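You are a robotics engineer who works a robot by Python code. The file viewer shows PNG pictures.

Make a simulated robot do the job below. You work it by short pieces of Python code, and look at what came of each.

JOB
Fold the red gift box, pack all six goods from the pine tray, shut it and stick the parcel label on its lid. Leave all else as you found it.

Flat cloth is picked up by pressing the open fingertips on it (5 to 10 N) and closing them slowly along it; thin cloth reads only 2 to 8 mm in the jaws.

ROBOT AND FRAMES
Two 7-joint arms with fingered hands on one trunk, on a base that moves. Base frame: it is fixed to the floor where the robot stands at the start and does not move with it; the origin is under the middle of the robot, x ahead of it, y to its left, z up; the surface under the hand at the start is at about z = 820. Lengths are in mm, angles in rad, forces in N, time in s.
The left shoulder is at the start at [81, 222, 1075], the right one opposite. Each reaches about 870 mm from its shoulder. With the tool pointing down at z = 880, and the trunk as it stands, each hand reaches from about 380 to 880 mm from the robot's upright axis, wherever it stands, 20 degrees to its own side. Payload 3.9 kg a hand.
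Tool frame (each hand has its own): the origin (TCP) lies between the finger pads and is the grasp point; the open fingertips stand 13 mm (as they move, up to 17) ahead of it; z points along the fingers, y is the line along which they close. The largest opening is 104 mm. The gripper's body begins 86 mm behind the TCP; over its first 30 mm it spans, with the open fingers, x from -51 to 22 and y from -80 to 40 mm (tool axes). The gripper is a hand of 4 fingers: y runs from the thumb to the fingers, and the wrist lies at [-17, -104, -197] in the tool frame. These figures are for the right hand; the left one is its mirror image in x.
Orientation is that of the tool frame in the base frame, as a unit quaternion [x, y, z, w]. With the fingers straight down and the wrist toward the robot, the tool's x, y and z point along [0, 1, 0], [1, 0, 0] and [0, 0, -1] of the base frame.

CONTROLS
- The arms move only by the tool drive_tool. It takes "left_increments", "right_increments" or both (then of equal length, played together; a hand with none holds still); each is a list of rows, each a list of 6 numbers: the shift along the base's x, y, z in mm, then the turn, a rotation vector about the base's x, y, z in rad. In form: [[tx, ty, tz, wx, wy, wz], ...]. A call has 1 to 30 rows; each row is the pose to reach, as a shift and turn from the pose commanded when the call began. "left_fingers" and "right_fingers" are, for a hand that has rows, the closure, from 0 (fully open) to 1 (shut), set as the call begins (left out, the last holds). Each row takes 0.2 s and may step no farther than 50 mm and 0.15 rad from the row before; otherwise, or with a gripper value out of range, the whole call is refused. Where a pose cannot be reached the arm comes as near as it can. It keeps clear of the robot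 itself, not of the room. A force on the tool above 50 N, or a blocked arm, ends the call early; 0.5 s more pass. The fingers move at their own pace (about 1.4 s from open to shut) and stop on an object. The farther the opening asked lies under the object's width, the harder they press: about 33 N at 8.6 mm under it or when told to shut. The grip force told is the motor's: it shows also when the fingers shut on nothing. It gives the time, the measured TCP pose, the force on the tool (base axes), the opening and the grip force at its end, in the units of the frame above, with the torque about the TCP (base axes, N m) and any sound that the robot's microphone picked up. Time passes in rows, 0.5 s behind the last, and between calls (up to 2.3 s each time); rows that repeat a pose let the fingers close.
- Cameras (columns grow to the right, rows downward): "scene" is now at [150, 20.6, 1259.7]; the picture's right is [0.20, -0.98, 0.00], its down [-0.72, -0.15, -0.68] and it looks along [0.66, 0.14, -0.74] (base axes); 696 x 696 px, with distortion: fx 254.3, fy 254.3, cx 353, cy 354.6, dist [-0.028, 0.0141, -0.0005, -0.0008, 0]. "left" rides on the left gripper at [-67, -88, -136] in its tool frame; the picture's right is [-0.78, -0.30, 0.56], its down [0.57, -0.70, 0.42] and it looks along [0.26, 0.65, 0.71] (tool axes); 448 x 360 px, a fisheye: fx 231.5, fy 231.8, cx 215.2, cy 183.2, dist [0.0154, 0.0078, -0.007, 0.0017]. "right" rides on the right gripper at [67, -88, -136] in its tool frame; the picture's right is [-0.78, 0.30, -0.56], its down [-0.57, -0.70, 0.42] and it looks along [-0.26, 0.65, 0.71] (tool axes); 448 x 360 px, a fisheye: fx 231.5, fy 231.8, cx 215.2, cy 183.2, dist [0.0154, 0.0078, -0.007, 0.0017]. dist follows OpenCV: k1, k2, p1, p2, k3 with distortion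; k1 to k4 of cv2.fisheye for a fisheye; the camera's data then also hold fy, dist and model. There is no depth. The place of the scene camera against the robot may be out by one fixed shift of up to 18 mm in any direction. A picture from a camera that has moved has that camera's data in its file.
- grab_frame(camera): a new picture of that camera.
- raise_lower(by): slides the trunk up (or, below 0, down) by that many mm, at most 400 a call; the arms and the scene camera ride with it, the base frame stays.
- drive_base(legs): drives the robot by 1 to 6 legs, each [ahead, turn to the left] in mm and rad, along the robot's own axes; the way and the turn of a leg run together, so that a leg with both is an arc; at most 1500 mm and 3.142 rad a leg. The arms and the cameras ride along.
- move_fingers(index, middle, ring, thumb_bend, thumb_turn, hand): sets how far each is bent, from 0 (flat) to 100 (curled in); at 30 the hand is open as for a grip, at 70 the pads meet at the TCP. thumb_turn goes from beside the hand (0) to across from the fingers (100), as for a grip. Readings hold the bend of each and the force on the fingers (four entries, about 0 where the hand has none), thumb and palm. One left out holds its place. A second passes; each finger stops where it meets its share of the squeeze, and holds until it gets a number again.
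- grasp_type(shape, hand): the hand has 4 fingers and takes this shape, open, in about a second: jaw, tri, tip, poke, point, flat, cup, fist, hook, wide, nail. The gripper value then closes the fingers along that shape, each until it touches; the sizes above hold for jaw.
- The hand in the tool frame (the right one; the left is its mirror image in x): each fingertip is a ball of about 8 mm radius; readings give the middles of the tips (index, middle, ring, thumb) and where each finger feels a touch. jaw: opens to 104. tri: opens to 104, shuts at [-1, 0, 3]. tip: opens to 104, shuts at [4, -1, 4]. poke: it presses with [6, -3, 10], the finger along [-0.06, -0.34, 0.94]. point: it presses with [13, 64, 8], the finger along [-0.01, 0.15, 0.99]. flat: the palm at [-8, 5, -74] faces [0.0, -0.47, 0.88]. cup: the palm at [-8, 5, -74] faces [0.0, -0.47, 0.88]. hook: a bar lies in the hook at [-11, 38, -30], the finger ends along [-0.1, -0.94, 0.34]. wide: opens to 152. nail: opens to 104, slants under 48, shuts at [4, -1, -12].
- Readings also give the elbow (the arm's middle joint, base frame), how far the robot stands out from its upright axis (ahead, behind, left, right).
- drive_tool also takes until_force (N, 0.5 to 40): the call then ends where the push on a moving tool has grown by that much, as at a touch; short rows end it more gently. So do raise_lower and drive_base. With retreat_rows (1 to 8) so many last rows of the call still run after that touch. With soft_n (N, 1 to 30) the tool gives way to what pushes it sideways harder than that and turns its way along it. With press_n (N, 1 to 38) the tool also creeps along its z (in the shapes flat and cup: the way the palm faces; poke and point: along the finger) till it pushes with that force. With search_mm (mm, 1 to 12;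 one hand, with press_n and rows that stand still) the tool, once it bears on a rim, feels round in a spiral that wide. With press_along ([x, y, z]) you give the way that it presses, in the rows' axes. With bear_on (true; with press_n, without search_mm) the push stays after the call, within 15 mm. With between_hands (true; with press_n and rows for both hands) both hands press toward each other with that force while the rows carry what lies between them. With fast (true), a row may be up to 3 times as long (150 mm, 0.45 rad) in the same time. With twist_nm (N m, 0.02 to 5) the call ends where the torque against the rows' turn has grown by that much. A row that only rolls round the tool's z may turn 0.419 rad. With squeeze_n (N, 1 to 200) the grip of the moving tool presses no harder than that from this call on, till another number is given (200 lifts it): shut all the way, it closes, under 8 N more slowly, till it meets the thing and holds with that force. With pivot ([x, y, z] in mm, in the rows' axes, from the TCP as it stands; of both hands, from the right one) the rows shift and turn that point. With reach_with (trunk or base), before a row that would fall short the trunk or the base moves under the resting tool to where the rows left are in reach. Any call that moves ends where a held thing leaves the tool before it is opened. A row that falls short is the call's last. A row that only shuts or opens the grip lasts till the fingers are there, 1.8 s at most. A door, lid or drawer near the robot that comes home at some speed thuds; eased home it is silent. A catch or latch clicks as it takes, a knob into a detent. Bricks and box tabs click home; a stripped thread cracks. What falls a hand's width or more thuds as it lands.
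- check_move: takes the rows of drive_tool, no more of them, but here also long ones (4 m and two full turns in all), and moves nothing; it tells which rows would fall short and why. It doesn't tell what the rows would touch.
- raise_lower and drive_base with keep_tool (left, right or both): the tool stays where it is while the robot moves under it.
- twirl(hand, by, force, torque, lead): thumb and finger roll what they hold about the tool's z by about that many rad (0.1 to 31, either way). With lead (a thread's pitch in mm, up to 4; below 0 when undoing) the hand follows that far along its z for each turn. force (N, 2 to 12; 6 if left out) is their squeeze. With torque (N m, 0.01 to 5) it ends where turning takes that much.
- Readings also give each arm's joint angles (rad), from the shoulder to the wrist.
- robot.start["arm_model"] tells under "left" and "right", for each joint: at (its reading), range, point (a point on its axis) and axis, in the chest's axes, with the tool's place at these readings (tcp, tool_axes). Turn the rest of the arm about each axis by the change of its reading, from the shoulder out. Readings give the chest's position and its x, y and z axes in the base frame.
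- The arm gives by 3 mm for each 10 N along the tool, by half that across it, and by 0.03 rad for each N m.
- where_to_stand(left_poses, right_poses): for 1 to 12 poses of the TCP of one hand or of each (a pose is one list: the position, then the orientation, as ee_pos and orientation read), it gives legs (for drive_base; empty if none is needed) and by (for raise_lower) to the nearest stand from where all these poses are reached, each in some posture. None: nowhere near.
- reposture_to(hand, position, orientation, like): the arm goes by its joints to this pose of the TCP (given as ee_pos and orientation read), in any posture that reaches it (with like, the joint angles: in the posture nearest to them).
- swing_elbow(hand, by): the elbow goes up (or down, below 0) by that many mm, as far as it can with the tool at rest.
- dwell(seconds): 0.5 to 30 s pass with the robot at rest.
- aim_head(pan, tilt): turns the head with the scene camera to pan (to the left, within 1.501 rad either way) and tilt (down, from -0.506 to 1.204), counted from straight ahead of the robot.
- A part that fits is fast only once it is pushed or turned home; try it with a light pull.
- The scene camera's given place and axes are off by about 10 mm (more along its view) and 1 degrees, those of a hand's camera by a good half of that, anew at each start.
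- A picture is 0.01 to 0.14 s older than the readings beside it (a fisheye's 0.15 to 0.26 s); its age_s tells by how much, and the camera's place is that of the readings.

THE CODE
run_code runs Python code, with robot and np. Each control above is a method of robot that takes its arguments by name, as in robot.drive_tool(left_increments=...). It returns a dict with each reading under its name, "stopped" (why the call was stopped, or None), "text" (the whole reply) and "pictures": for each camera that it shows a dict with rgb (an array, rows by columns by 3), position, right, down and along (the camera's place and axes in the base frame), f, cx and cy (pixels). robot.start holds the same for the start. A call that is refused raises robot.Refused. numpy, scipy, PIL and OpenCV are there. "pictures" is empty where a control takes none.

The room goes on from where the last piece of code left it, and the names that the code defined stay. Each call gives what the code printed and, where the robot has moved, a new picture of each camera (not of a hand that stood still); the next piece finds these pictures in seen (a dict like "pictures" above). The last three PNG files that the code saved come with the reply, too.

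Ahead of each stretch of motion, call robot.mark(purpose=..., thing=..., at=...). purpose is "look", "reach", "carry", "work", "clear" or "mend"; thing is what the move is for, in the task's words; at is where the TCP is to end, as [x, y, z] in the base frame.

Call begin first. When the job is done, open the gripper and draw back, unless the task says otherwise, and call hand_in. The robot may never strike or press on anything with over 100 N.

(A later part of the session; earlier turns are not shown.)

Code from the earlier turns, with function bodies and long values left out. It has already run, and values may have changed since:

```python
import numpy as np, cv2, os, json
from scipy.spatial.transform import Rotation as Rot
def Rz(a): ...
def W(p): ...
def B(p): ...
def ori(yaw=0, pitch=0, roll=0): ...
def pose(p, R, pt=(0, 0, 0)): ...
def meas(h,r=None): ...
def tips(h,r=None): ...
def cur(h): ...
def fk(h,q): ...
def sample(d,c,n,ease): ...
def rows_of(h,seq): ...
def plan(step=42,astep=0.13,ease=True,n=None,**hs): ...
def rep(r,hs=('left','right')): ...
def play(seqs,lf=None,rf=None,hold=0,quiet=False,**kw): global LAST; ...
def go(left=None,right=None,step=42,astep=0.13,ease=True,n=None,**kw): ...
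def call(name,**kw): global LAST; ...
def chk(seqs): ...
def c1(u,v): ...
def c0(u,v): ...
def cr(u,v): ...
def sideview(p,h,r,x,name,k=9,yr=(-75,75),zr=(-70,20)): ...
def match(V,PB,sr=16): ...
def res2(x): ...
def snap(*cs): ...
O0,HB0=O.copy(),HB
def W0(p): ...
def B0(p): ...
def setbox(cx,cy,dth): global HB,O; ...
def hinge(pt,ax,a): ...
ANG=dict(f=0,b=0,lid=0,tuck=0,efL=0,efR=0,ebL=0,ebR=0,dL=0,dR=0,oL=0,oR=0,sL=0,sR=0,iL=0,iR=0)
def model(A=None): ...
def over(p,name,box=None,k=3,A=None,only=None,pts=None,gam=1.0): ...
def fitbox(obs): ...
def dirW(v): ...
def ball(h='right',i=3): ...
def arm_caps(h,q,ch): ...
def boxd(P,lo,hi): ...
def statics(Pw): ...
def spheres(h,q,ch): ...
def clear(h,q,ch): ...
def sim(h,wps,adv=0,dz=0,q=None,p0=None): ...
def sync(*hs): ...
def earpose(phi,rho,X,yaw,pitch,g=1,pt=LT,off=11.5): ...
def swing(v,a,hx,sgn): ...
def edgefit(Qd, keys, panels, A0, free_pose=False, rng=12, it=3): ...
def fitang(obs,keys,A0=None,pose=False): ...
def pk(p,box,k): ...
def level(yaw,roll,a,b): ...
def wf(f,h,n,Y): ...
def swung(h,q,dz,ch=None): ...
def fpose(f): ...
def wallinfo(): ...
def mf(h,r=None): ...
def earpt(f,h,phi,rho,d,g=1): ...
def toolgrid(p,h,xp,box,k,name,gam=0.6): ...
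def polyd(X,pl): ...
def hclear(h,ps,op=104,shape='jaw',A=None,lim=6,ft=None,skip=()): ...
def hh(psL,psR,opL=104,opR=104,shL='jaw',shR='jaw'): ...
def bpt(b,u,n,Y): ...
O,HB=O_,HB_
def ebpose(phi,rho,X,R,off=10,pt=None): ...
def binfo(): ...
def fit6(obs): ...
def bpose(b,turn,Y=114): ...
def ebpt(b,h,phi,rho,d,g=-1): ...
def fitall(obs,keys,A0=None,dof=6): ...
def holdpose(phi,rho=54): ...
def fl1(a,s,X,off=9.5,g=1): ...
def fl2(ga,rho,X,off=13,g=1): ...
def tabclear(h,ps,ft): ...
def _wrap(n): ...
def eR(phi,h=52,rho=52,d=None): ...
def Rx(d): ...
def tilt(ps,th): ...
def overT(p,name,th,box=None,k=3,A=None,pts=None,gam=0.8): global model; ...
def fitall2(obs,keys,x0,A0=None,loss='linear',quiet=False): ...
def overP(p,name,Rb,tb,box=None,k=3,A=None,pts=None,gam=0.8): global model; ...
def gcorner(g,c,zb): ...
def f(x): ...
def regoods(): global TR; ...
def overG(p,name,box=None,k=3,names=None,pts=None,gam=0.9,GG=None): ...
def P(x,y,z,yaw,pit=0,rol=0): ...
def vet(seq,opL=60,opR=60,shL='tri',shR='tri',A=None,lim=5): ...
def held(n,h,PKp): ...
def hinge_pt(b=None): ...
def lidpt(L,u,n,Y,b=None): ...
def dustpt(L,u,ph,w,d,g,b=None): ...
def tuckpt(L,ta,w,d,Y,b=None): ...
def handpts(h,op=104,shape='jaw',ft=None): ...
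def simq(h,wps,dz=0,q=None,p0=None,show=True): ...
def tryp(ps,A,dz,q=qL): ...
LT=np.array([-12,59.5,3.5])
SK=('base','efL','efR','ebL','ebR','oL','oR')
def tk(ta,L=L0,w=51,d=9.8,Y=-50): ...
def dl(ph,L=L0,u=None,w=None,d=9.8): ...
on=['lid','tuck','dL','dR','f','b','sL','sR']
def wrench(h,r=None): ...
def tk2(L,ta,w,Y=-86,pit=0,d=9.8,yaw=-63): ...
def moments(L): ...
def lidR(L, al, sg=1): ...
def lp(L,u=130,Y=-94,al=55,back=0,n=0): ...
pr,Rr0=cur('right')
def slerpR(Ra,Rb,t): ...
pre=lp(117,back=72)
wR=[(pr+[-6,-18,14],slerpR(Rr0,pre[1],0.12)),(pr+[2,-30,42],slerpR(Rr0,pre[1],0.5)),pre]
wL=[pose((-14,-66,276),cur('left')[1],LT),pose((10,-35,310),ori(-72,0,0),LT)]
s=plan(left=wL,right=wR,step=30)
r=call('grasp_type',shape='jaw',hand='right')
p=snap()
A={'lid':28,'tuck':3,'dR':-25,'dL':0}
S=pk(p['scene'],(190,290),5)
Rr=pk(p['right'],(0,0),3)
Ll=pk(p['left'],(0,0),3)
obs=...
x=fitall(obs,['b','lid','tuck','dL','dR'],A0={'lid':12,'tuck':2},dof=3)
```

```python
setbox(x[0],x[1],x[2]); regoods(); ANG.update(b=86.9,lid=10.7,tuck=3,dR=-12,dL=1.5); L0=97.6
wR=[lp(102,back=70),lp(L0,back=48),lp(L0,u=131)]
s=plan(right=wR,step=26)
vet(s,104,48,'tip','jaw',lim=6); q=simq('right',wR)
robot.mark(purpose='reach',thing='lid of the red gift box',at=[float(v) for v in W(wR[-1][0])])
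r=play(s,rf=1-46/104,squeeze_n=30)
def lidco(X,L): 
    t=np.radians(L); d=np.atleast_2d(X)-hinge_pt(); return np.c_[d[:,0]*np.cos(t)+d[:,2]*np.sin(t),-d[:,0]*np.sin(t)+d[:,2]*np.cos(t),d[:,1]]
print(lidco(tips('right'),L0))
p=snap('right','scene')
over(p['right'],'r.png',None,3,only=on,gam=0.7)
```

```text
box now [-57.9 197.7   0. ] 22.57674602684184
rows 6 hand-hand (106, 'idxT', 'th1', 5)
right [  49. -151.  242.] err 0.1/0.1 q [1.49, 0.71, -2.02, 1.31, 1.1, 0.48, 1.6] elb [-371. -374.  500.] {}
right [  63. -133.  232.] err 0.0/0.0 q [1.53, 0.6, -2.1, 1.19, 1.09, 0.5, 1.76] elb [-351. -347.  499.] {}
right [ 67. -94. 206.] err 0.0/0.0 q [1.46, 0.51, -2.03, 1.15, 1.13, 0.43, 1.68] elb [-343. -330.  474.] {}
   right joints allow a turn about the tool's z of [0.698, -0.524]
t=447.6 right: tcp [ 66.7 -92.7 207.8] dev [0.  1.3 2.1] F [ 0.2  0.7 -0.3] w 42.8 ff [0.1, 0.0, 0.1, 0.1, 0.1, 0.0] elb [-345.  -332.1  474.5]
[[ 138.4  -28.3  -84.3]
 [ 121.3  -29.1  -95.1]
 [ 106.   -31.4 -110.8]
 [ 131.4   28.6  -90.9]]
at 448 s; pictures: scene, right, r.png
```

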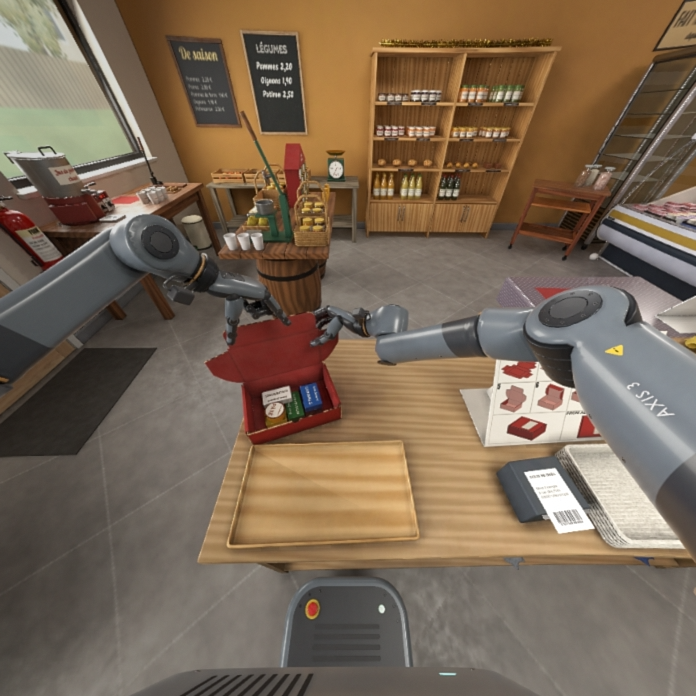

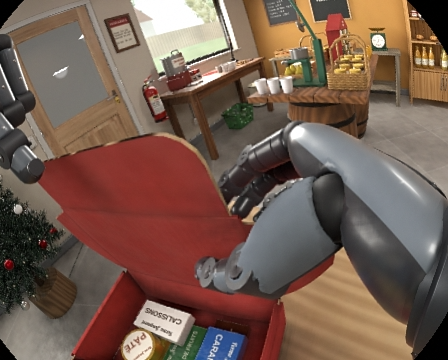

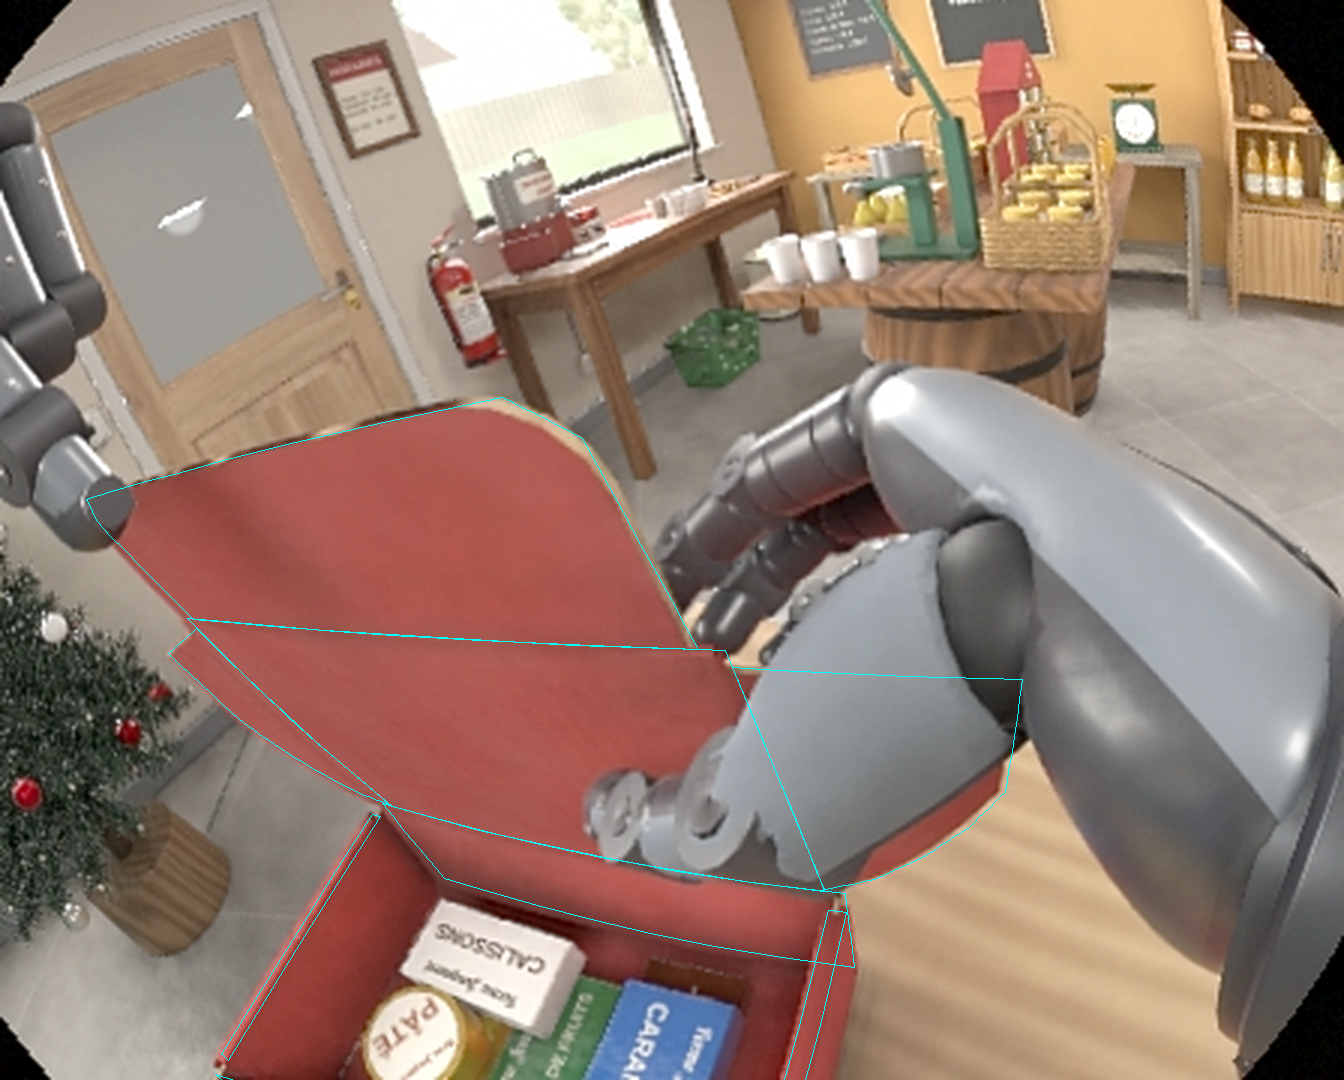

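```python
r=play({'right':[cur('right')]},rf=1.0,hold=2,squeeze_n=30); print(lidco(tips('right'),L0))
assert r['right_gripper_width']<8
cT=B(W0([-63,130,0])); dth=4.4-np.degrees(HB-HB0); print(cT,dth)
def mv(ps,t): R=Rz(np.radians(dth*t)); return (R@ps[0]+cT*t*[1,1,0],R@ps[1])
for t in np.linspace(0,1,6):
    c=np.array([mv((np.array([a,b,0.]),np.eye(3)),t)[0] for a,b in((-80,123),(-80,-123))]); c0=B0(W(c))-[-68.1,191.9,0]; print((c0@Rz(np.radians(4.43)))[:,0])
wR=[mv(cur('right'),t) for t in (0.25,0.5,0.75,1)]
tgtL=mv(pose((72,-60,316),ori(-58,-6,0),LT),1)
sD=plan(left=[tgtL],right=wR,n=11)
for i in range(11): print(hh(sD['left'][i],sD['right'][i],104,3,'tip','jaw'),end=' ')
print(); q=simq('right',wR[1::2]); q=simq('left',[tgtL])
```

```text
left_mean force [0.34, -0.03, -0.23]
   right_mean force [0.21, 0.04, -0.06]
   right_touch [[7.1, -1.7, 3.1], [-10.7, -1.4, 4.5], [-29.4, -1.8, -0.2], [-0.5, -4.2, 1.9]]
   right joints allow a turn about the tool's z of [0.698, -0.524]
t=450.2 right: tcp [ 66.9 -92.8 207.6] dev [0.2 1.2 1.9] F [ 0.9  0.8 -0.4] w 0.0 ff [13.5, 9.0, 5.3, 0.0, 26.8, 0.0] elb [-339.9 -331.5  470.6]
[[ 137.3   -4.6  -86. ]
 [ 122.    -5.6  -95.8]
 [ 107.5   -5.4 -109.1]
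 [ 130.7    8.4  -92.3]]
[-30.7 -60.6   0. ] -18.17674602684184
[-103.7  -27.1]
[-99.7 -38.1]
[-95.3 -48.9]
[-90.4 -59.4]
[-85.2 -69.7]
[-79.6 -79.8]
(104, 'idxT', 'th1') (101, 'idxT', 'th1') (98, 'idxT', 'th1') (96, 'idxT', 'th1') (95, 'idxT', 'th1') (94, 'idxT', 'th1') (92, 'idxT', 'idx1') (89, 'idxT', 'idx1') (86, 'idxT', 'idx1') (84, 'idxT', 'idx1') (83, 'idxT', 'idx1') 
right [  36. -134.  206.] err 0.2/0.2 q [1.08, 0.76, -1.45, 1.47, 0.96, 0.02, 1.42] elb [-416. -399.  410.] {}
right [   3. -171.  206.] err 0.1/0.1 q [0.7, 0.8, -1.05, 1.65, 0.58, -0.22, 1.53] elb [-488. -410.  341.] {}
left [ 17. -80. 326.] err 0.0/0.0 q [1.08, 0.79, -0.67, 1.28, -1.72, 1.36, 2.7] elb [-170.  278.  435.] {}
at 450 s; pictures: scene, right
```

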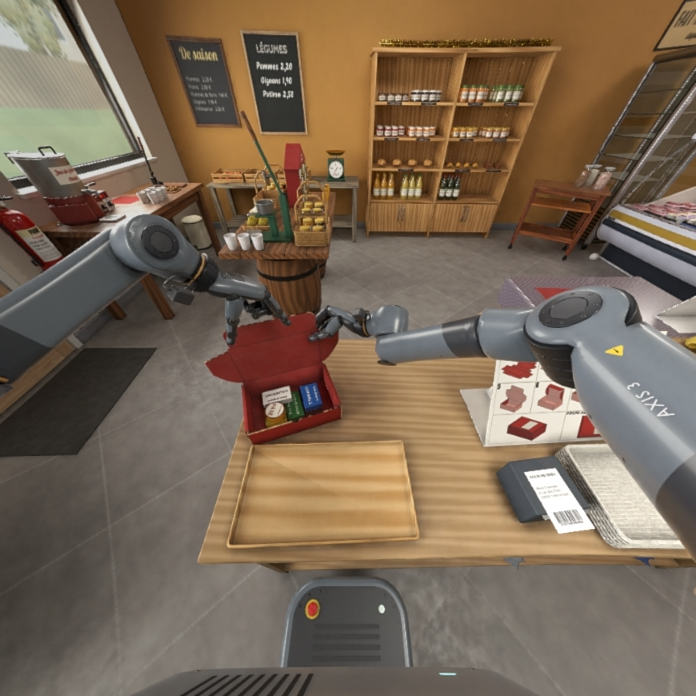

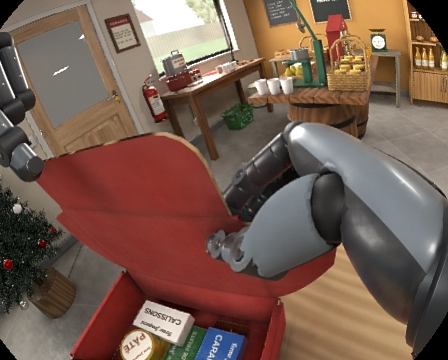

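```python
robot.mark(purpose='mend',thing='red gift box',at=[float(v) for v in W(wR[-1][0])])
r=play(sD)
setbox(cT[0],cT[1],dth); regoods()
p=snap()
print(lidco(tips('right'),L0))
over(p['scene'],'s.png',(200,290,400,460),5,only=on,gam=0.7)
over(p['right'],'r.png',None,3,only=on,gam=0.7)
over(p['left'],'l.png',None,3,only=on,gam=0.7)
```

```text
right_touch [[6.9, -0.1, 2.8], [-10.8, -0.6, 2.7], [-30.0, -3.0, 0.3], [-1.2, -3.6, 1.8]]
   left joints allow a turn about the tool's z of [1.222, -0.175]
   right joints allow a turn about the tool's z of [2.618, -1.571]
t=452.9 left: tcp [ 14.4 -82.4 324.7] dev [-2.2 -2.3 -1. ] F [ 0.1 -0.4  0.1] w 103.9 ff [0.1, 0.0, 0.1, 0.0, 0.0, 0.0] elb [-167.8  279.   434.3]
t=452.9 right: tcp [   3.8 -171.4  207.5] dev [ 0.5 -0.7  1.8] F [ 0.4 -0.1 -0.2] w 0.0 ff [15.2, 8.7, 4.2, 0.0, 27.6, 0.1] elb [-494.8 -402.8  321.1]
box now [-63. 130.   0.] 4.3999999999999995
[[ 137.    -5.4  -87.5]
 [ 121.5   -5.3  -98.9]
 [ 107.2   -3.6 -111.5]
 [ 131.5    7.4  -93.2]]
at 453 s; pictures: scene, right, left, s.png, r.png, l.png
```

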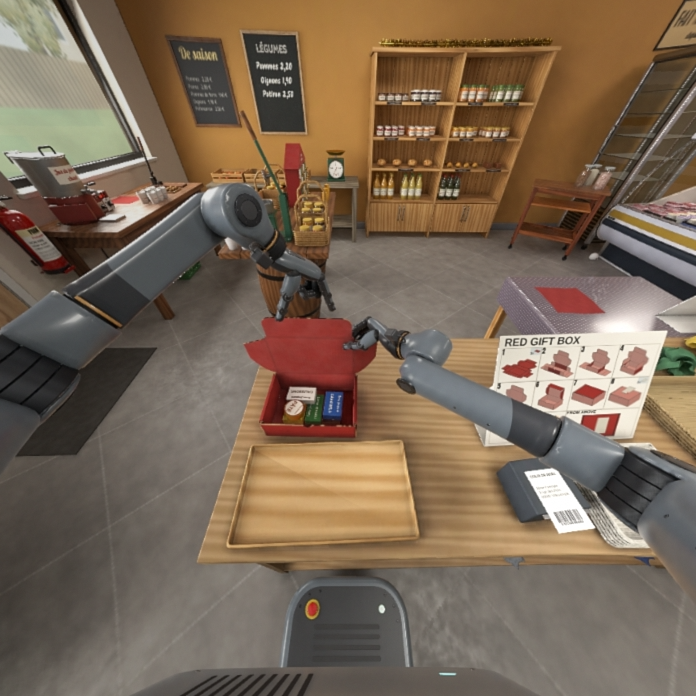

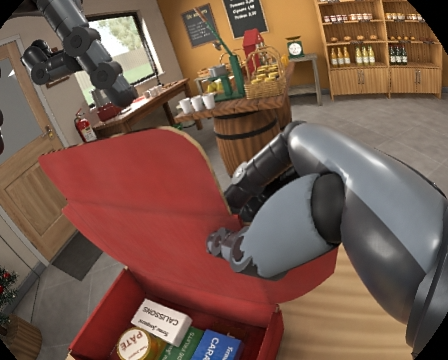

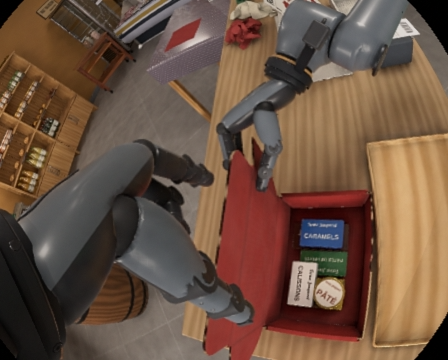

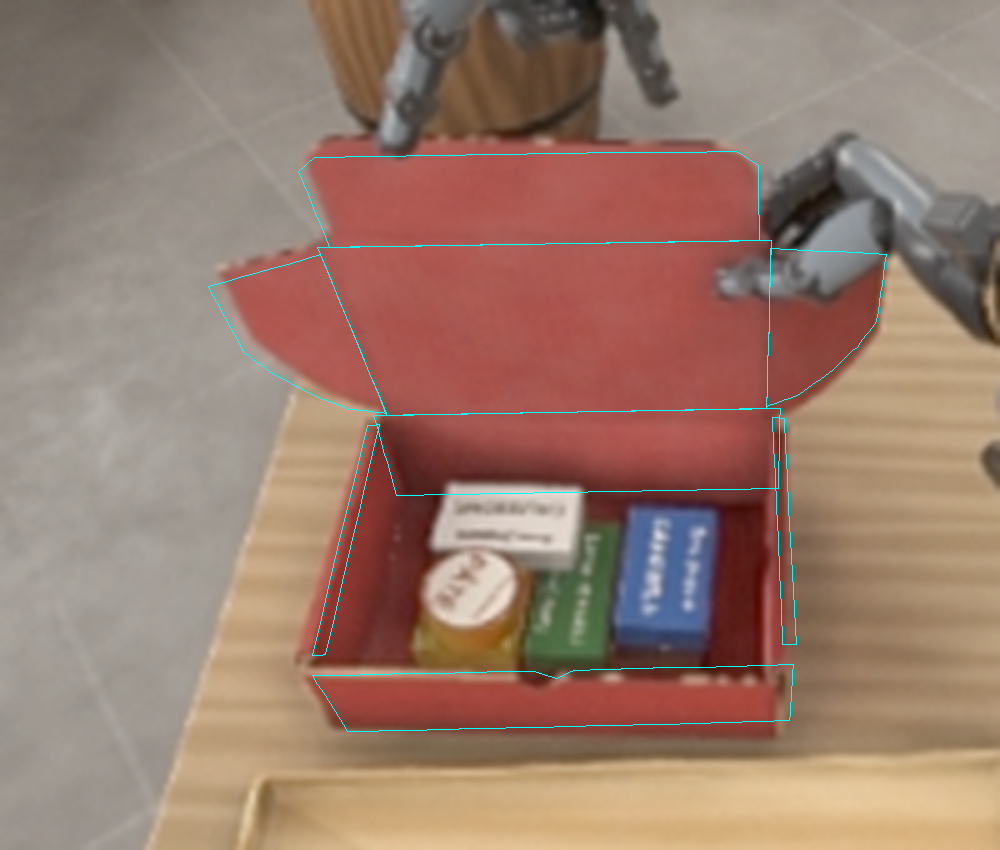

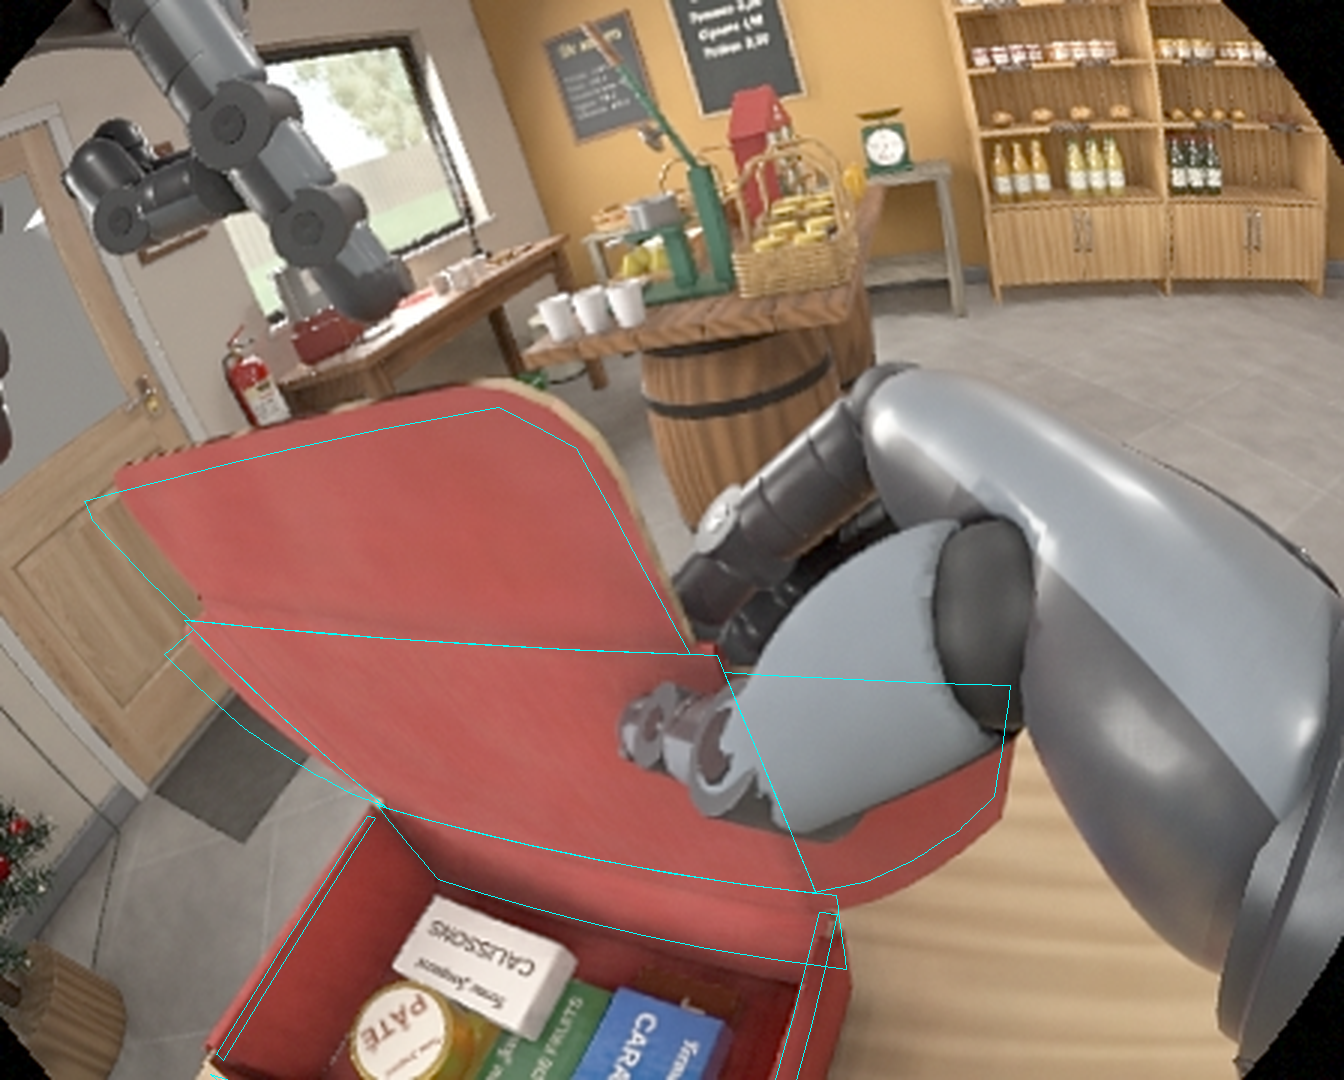

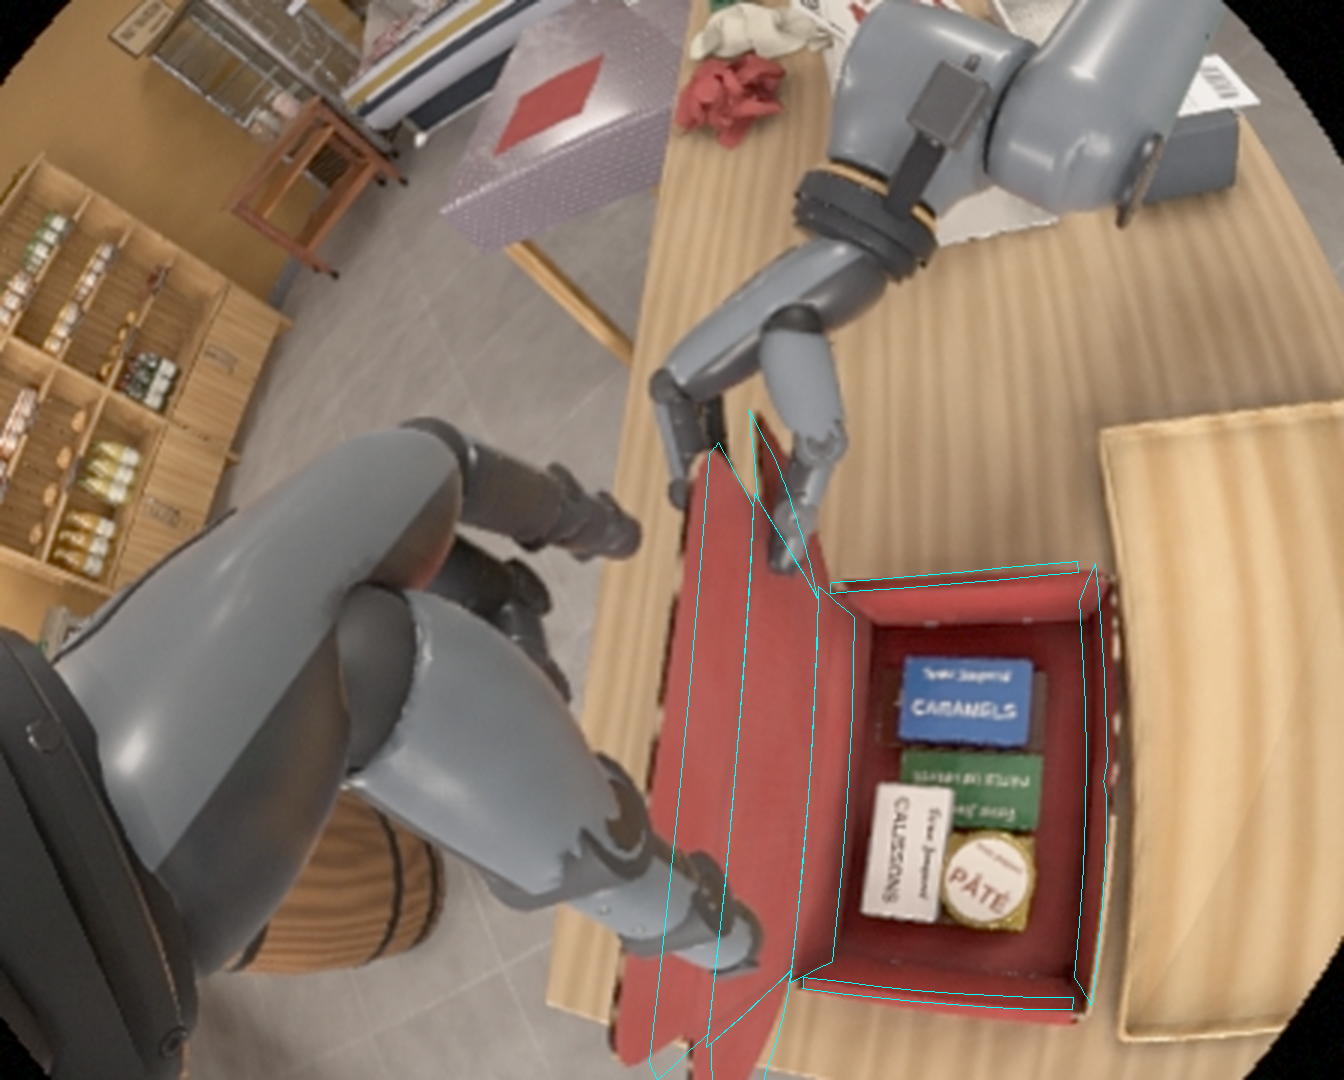

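```python
S=pk(p['scene'],(200,290),5); Rr=pk(p['right'],(0,0),3); Ll=pk(p['left'],(0,0),3)
obs=[S(780,682)+('f',1),S(303,666)+('f',5),S(776,738)+('f',0),S(335,730)+('f',6),S(217,268)+('dL',5),S(886,254)+('dR',5),S(325,236)+('lid',2),
     Rr(715,645)+('lid',1),Rr(200,597)+('lid',2),Rr(208,1052)+('f',5),Rr(380,803)+('lid',3),Rr(590,420)+('tuck',1),Rr(497,380)+('tuck',2),Rr(118,475)+('tuck',3),Rr(828,907)+('lid',0),
     Ll(1112,577)+('f',1),Ll(1088,1015)+('f',5),Ll(690,1042)+('lid',2),Ll(757,415)+('dR',5),Ll(630,1063)+('tuck',4)]
x=fitall(obs,['b','f','lid','tuck','dL','dR'],dof=3)
```

```text
pose [-4.4  3.  -2.5] {'b': 84.2, 'f': 86.3, 'lid': 11.1, 'tuck': 0.4, 'dL': -0.3, 'dR': -12.5} 
res [[0.2, -0.6], [-0.5, 0.9], [0.5, -0.1], [0.3, 0.0], [-0.1, -0.0], [0.4, 0.9], [-0.5, -0.6], [0.5, 1.5], [-0.0, 2.1], [-0.6, 3.7], [4.2, 0.1], [-0.3, 0.9], [2.8, 0.3], [-1.5, -0.1], [-4.3, 0.2], [-0.9, -1.1], [-1.0, 0.9], [-2.7, -0.2], [-0.8, -2.5], [-4.8, 1.7]]
at 453 s; pictures: none, as the robot has not moved
```

```python
setbox(x[0],x[1],x[2]); regoods(); ANG.update(b=84.4,f=86,lid=11,tuck=1,dR=-12,dL=0); L0=95.4
print(lidco(tips('right'),L0))
def tk3(ta,L=97,w=56,Y=-64): t=max(ta,0)/100; return tk2(L,ta,w,Y,pit=-6+14*t,yaw=-56)
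for ta in (-8,0,30,60,80,95,105,115,125):
    ps=tk3(ta); A={'lid':97-84.4,'tuck':max(ta,0)}
    print(ta,(ps[0]+ps[1]@LT).round(),hclear('left',ps,104,'tip',A=A,lim=8,skip=SK),hh(ps,meas('right'),104,3,'tip','jaw'),hclear('right',meas('right'),3,'jaw',A={'tuck':max(ta,0)},lim=8,skip=SK+('dR','lid')))
q=simq('left',[tk3(a) for a in(-8,30,60,100)]); print(tips('left')[0])
```

```text
box now [-67.6 132.6   0. ] 1.8808904174271304
[[ 136.9   -5.2  -87. ]
 [ 121.3   -6.2  -98.4]
 [ 106.9   -5.6 -110.9]
 [ 130.9    7.1  -93.2]]
-8 [ 79. -64. 284.] {'idxT-tuck': 8} (56, 'idxT', 'idx2') {}
0 [ 71. -64. 285.] {'idx2-tuck': 4, 'idx3-tuck': 2, 'idxT-tuck': 0} (60, 'idxT', 'idx3') {}
30 [ 43. -64. 279.] {'idx3-tuck': 5, 'idxT-tuck': 0} (62, 'idxT', 'th2') {}
60 [ 21. -64. 259.] {'idx3-tuck': 7, 'idxT-tuck': 0} (53, 'idxT', 'th2') {}
80 [ 13. -64. 241.] {'idx3-tuck': 8, 'idxT-tuck': 0} (47, 'idxT', 'th2') {'th2-tuck': 5, 'th3-tuck': 7}
95 [ 12. -64. 226.] {'idx3-tuck': 8, 'idxT-tuck': 0} (43, 'idxT', 'th2') {'th2-tuck': 1, 'th3-tuck': 1}
105 [ 13. -64. 217.] {'idx3-tuck': 7, 'idxT-tuck': 0} (41, 'idxT', 'th2') {'th2-tuck': -4, 'th3-tuck': -3}
115 [ 16. -64. 207.] {'idx3-tuck': 7, 'idxT-tuck': 0} (39, 'idx3', 'th2') {'th2-tuck': -8, 'th3-tuck': -7, 'thT-tuck': 8}
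125 [ 20. -64. 198.] {'idx3-tuck': 6, 'idxT-tuck': 0, 'ringC-tuck': 8} (36, 'idx3', 'th3') {'th2-tuck': -8, 'th3-tuck': -8, 'thT-tuck': 4}
left [ 56.  -9. 294.] err 0.0/0.0 q [1.04, 0.78, -0.69, 1.28, -1.73, 1.31, 2.68] elb [-248.  263.  421.] {}
left [ 19.  -8. 284.] err 0.0/0.0 q [0.89, 0.87, -0.64, 1.5, -1.72, 1.23, 2.74] elb [-278.  295.  404.] {}
left [ -3.  -8. 260.] err 0.0/0.0 q [0.75, 0.92, -0.61, 1.62, -1.72, 1.12, 2.74] elb [-306.  313.  384.] {}
left [-11.  -8. 217.] err 0.0/0.0 q [0.6, 0.92, -0.59, 1.66, -1.71, 0.95, 2.65] elb [-337.  321.  356.] {}
[ 77.3 -62.  315.3]
at 453 s; pictures: none, as the robot has not moved
```

```python
robot.mark(purpose='work',thing='tuck flap of the lid',at=[float(v) for v in W(tk3(94)[0])])
r=go(left=[tk3(-8),tk3(0),tk3(15),tk3(30),tk3(45),tk3(55)],step=16,quiet=True); rep(r); moments(97); print(tips('left')[0])
pA=snap('scene','left')
Fl=wrench('left')[1]
if np.linalg.norm(Fl)<11 and not r['stopped']:
    r=go(left=[tk3(70),tk3(82),tk3(94)],step=15,quiet=True); rep(r); moments(97); print(tips('left')[0])
p=snap()
A={'lid':12.5,'tuck':90}
over(p['scene'],'s.png',(200,290,400,460),5,A=A,only=on,gam=0.7)
over(p['right'],'r.png',None,3,A=A,only=on,gam=0.7)
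over(p['left'],'l.png',None,3,A=A,only=on,gam=0.7)
```

```text
left_touch [[-15.4, 58.6, 7.2], None, None, None]
   right_touch [[5.3, -3.4, 2.5], [-11.6, -2.5, 3.7], [-31.6, -0.7, 1.1], [-1.1, -6.0, 2.0]]
   left joints allow a turn about the tool's z of [5.934, -0.175]
t=454.9 left: tcp [ -0.2 -11.6 264.8] dev [-0.4 -3.8 -0.4] F [ 5.5 -1.6  2.6] w 103.8 ff [5.2, 0.0, 0.1, 0.0, 0.0, 0.0] elb [-303.   310.9  387. ]
t=454.9 right: tcp [ 73.3 -92.9 204.5] dev [-2.   0.9 -1.2] F [-5.8  1.3  0.3] w 0.0 ff [7.5, 8.3, 7.1, 0.0, 29.4, 0.0] elb [-308.7 -486.9  321.1]
left F on card [-5.5  1.6 -2.6] hinge 1212 crease 321 yaw -334
right F on card [ 5.8 -1.3 -0.3] hinge -958 crease -74 yaw 324
[ 23.4 -67.3 264.7]
   left_touch [[-11.6, 56.0, 9.1], None, None, None]
   right_touch [[7.3, -3.2, 1.9], [-12.1, -1.1, 4.1], [-30.8, -0.7, 1.1], [-1.0, -4.8, 1.9]]
   left joints allow a turn about the tool's z of [5.76, -0.175]
t=456.4 left: tcp [-13.3 -12.3 225.5] dev [-1.6 -4.4  2. ] F [ 2.3 -0.6  4.8] w 101.7 ff [5.0, 0.0, 0.1, 0.0, 0.1, 0.1] elb [-334.8  318.7  361.4]
t=456.4 right: tcp [ 73.4 -93.8 205.3] dev [-1.9 -0.  -0.4] F [-2.1  1.2 -0.5] w 0.0 ff [7.9, 9.5, 7.3, 0.0, 31.4, 0.0] elb [-308.7 -486.9  321.1]
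left F on card [-2.3  0.6 -4.8] hinge 701 crease 258 yaw -116
right F on card [ 2.1 -1.2  0.5] hinge -556 crease -227 yaw -52
[  8.4 -66.6 228.9]
at 456 s; pictures: scene, left, s.png, r.png, l.png
```

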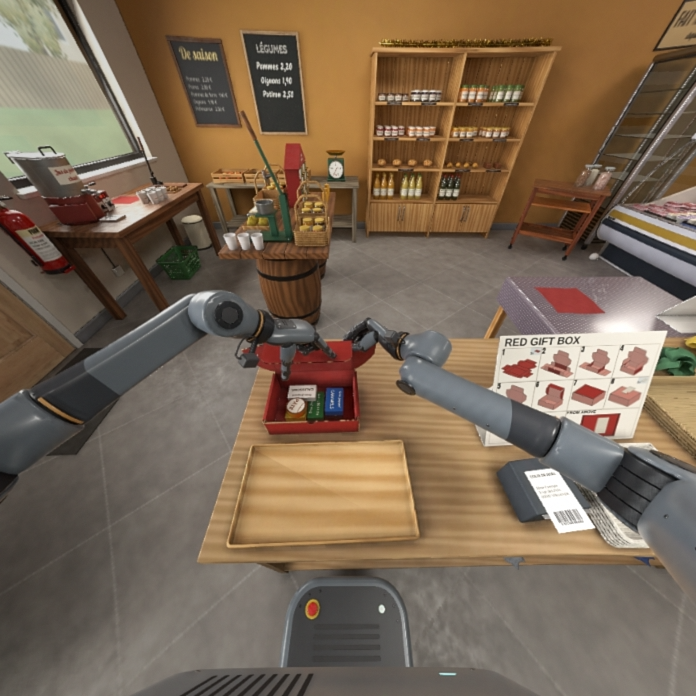

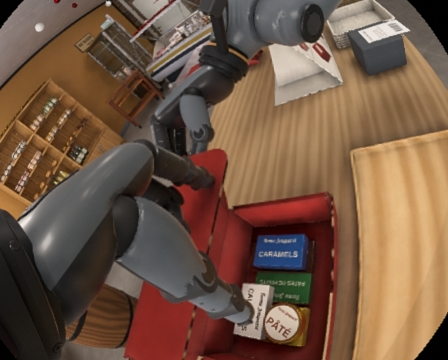

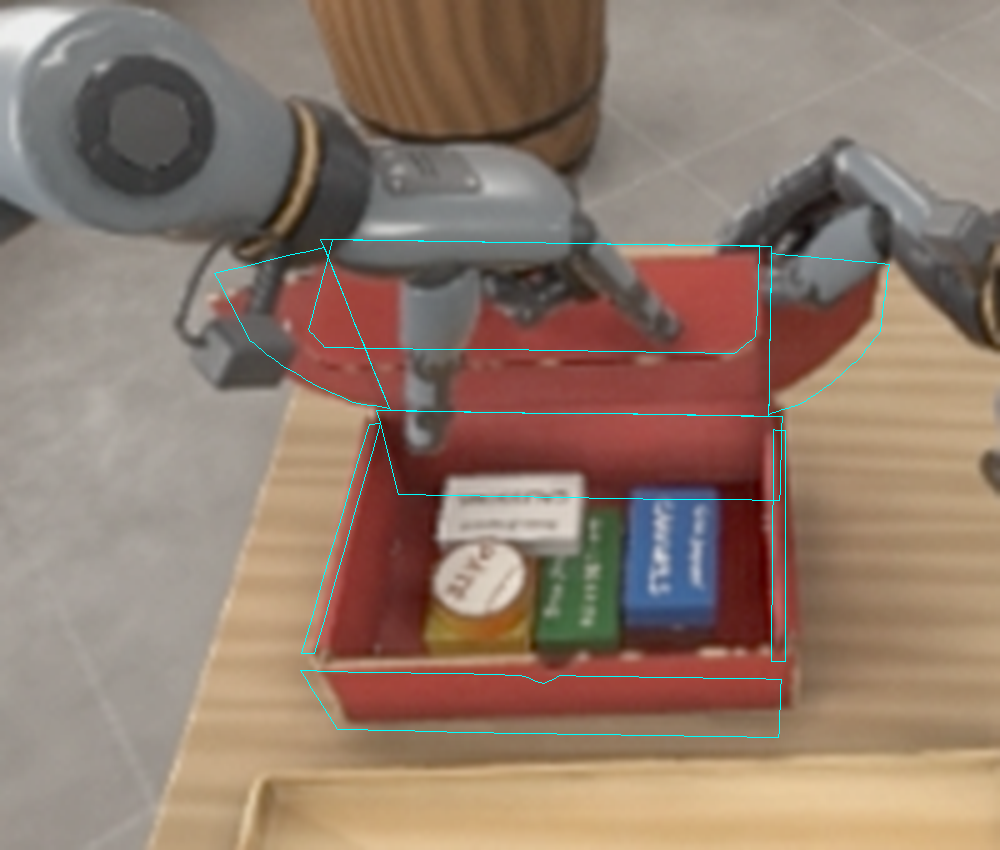

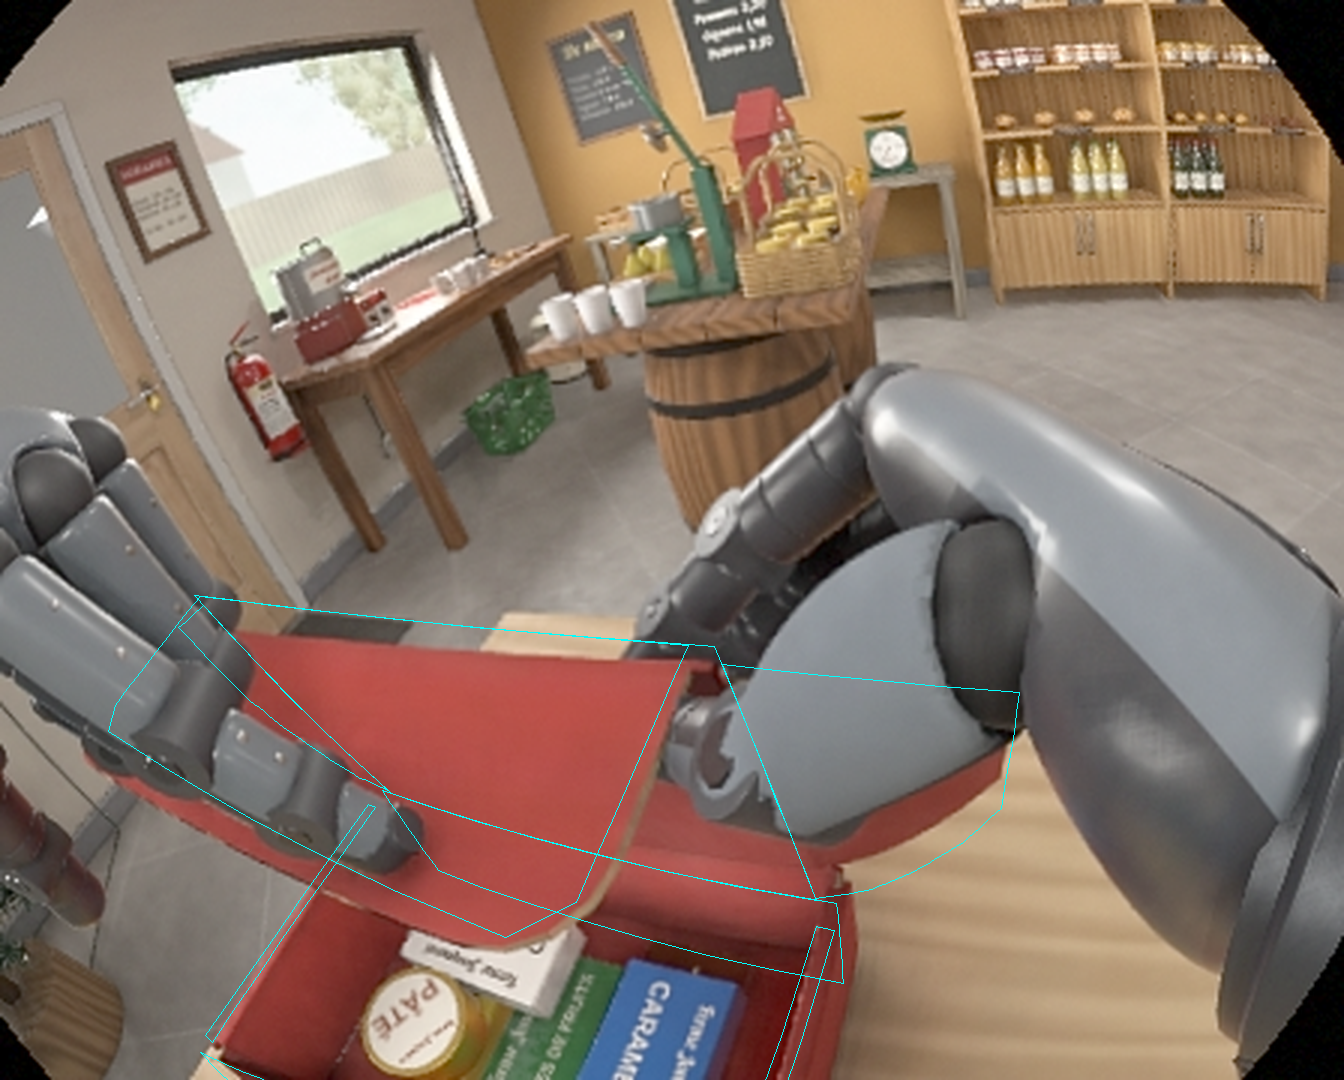

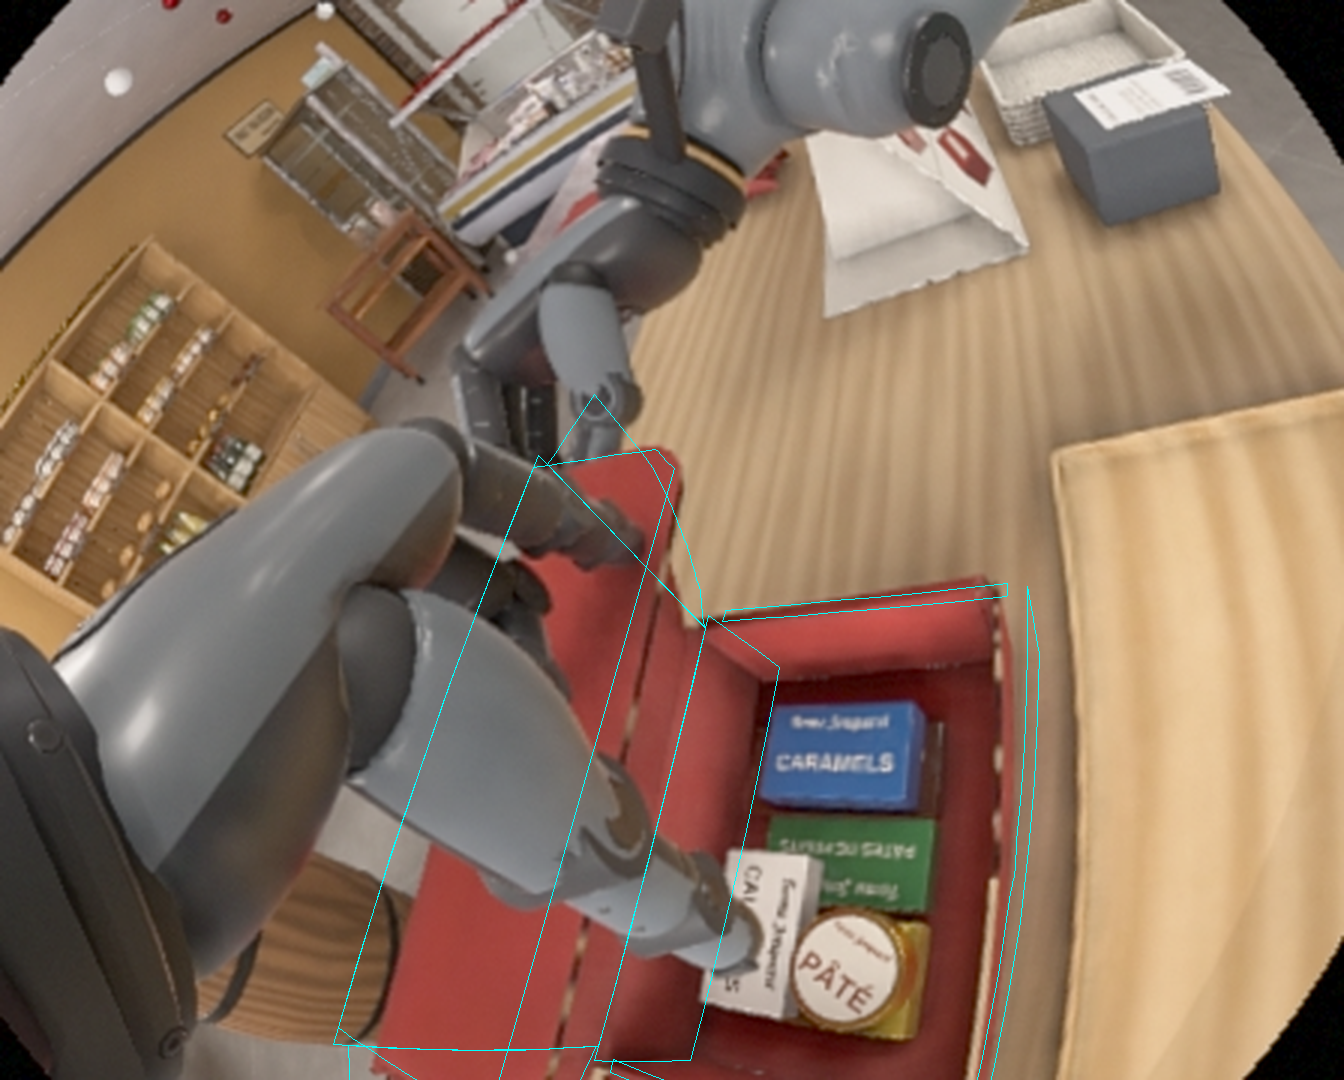

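```python
S=pk(p['scene'],(200,290),5); Rr=pk(p['right'],(0,0),3); Ll=pk(p['left'],(0,0),3)
obs=[S(795,652)+('f',1),S(318,660)+('f',5),S(793,706)+('f',0),S(347,721)+('f',6),S(208,303)+('dL',5),S(560,664)+('f',3),
     Rr(720,662)+('lid',1),Rr(215,1048)+('f',5),Rr(590,912)+('tuck',1),Rr(505,947)+('tuck',2),Rr(832,868)+('lid',0),
     Ll(1000,590)+('f',1),Ll(373,1070)+('lid',2),Ll(700,625)+('lid',0),Ll(682,470)+('tuck',2),Ll(660,447)+('tuck',1)]
x=fitall(obs,['b','f','lid','tuck'],A0={'tuck':88,'lid':16},dof=3)
```

```text
pose [11.2 -2.   2.5] {'b': 86.0, 'f': 85.7, 'lid': 16.7, 'tuck': 82.8} 
res [[-0.6, -0.3], [-0.5, 0.2], [-0.9, 0.7], [0.6, -0.3], [0.1, -2.4], [-0.6, 0.2], [-1.1, -0.5], [-1.0, 0.6], [-0.8, 0.6], [1.4, 1.0], [-3.7, -0.1], [-2.4, -3.4], [-5.4, -3.3], [-5.3, 2.5], [-0.1, -2.2], [0.7, -0.5]]
at 456 s; pictures: none, as the robot has not moved
```

```python
setbox(x[0],x[1],x[2]); regoods(); ANG.update(b=86,f=85.7,lid=16.7,tuck=83); L0=102.7
print(lidco(tips('right'),L0))
def hrot(ps,dL):
    R=Rot.from_euler('y',-dL,degrees=True).as_matrix(); h=hinge_pt(); return (h+R@(ps[0]-h),R@ps[1])
def dl(ph,L=94,u=88,yaw=-45,pit=48,ov=20,w=None,d=9.8):
    a=-yaw; t=np.radians(min(ph,90-a) if False else ph)
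    if ph<=90-a:
        ar=np.radians(a); E=np.array([63*np.sin(t),113+63*np.cos(t)]); h=np.array([-np.cos(ar),-np.sin(ar)]); m=np.array([-np.sin(ar),np.cos(ar)])
        n,Y=E+d*m+ov*h; X=lidpt(L,u,n,Y)
    else: X=dustpt(L,u,ph,63-ov if w is None else w,d,1)
    return pose(X,ori(yaw,pit,0),LT)
for ph in (-12,0,15,30,45,60,75,92):
    ps=dl(ph); print(ph,(ps[0]+ps[1]@LT).round(),hclear('left',ps,104,'tip',A={'lid':8,'tuck':60,'dL':max(ph,0)},lim=8,skip=SK))
wL=[pose((8,-55,262),cur('left')[1],LT),pose((20,20,295),ori(-54,16,0),LT),pose((70,150,262),ori(-48,36,0),LT),pose((108,190,200),ori(-45,48,0),LT),dl(-11)]
q=simq('left',wL+[dl(20),dl(45),dl(70),dl(92)])
q=simq('right',[hrot(cur('right'),-8.7)])
```

```text
box now [-56.3 131.    0. ] 4.375457849118171
[[ 135.9   -4.4  -88.9]
 [ 120.8   -5.5  -98.8]
 [ 107.    -5.7 -110.8]
 [ 130.8    8.7  -93.7]]
-12 [113. 167. 166.] {}
0 [100. 169. 165.] {'idx1-dL': 1, 'idx2-dL': 0, 'idx3-dL': 5}
15 [ 84. 167. 164.] {'idx1-dL': 1, 'idx2-dL': 0, 'idx3-dL': 4}
30 [ 69. 160. 163.] {'idx1-dL': 1, 'idx2-dL': 0, 'idx3-dL': 3, 'idxT-dL': 5}
45 [ 56. 150. 162.] {'idx1-dL': 1, 'idx2-dL': 0, 'idx3-dL': 0, 'idxT-dL': 0}
60 [ 47. 143. 161.] {'idx1-dL': 7, 'idx2-dL': 3, 'idx3-dL': 2, 'idxT-dL': 0}
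75 [ 40. 134. 161.] {'idx2-dL': 5, 'idx3-dL': 3, 'idxT-dL': 0}
92 [ 36. 121. 161.] {'idx2-dL': 7, 'idx3-dL': 4, 'idxT-dL': 0}
left [-13.   2. 258.] err 0.0/0.0 q [0.68, 0.95, -0.57, 1.64, -1.67, 1.03, 2.67] elb [-320.  340.  377.] {}
left [ -4.  74. 282.] err 0.0/0.0 q [0.45, 1.06, -0.35, 1.68, -1.49, 0.94, 2.5] elb [-374.  373.  371.] {}
left [ 45. 195. 230.] err 0.0/0.0 q [0.21, 0.79, -0.04, 1.32, -1.16, 0.92, 1.79] elb [-417.  338.  294.] {}
left [ 86. 228. 158.] err 0.1/0.1 q [0.35, 0.56, 0.04, 0.84, -0.97, 1.06, 1.3] elb [-374.  282.  270.] {}
left [ 91. 206. 124.] err 0.0/0.0 q [0.38, 0.49, 0.03, 0.74, -0.97, 1.05, 1.21] elb [-365.  264.  264.] {}
left [ 57. 203. 122.] err 0.0/0.0 q [0.24, 0.49, 0.05, 0.93, -0.98, 1.02, 1.25] elb [-405.  270.  248.] {}
left [ 34. 189. 120.] err 0.0/0.0 q [0.14, 0.47, 0.05, 1.07, -1.0, 0.98, 1.28] elb [-433.  269.  237.] {}
left [ 21. 175. 119.] err 0.0/0.0 q [0.08, 0.45, 0.04, 1.16, -1.02, 0.95, 1.3] elb [-450.  266.  232.] {}
left [ 14. 160. 119.] err 0.0/0.0 q [0.06, 0.43, 0.03, 1.21, -1.03, 0.92, 1.31] elb [-459.  261.  228.] {}
right [ 80. -94. 208.] err 0.1/0.1 q [0.79, 0.76, -1.0, 1.59, 1.02, -0.39, 1.24] elb [-310. -463.  353.] {}
at 456 s; pictures: none, as the robot has not moved
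```

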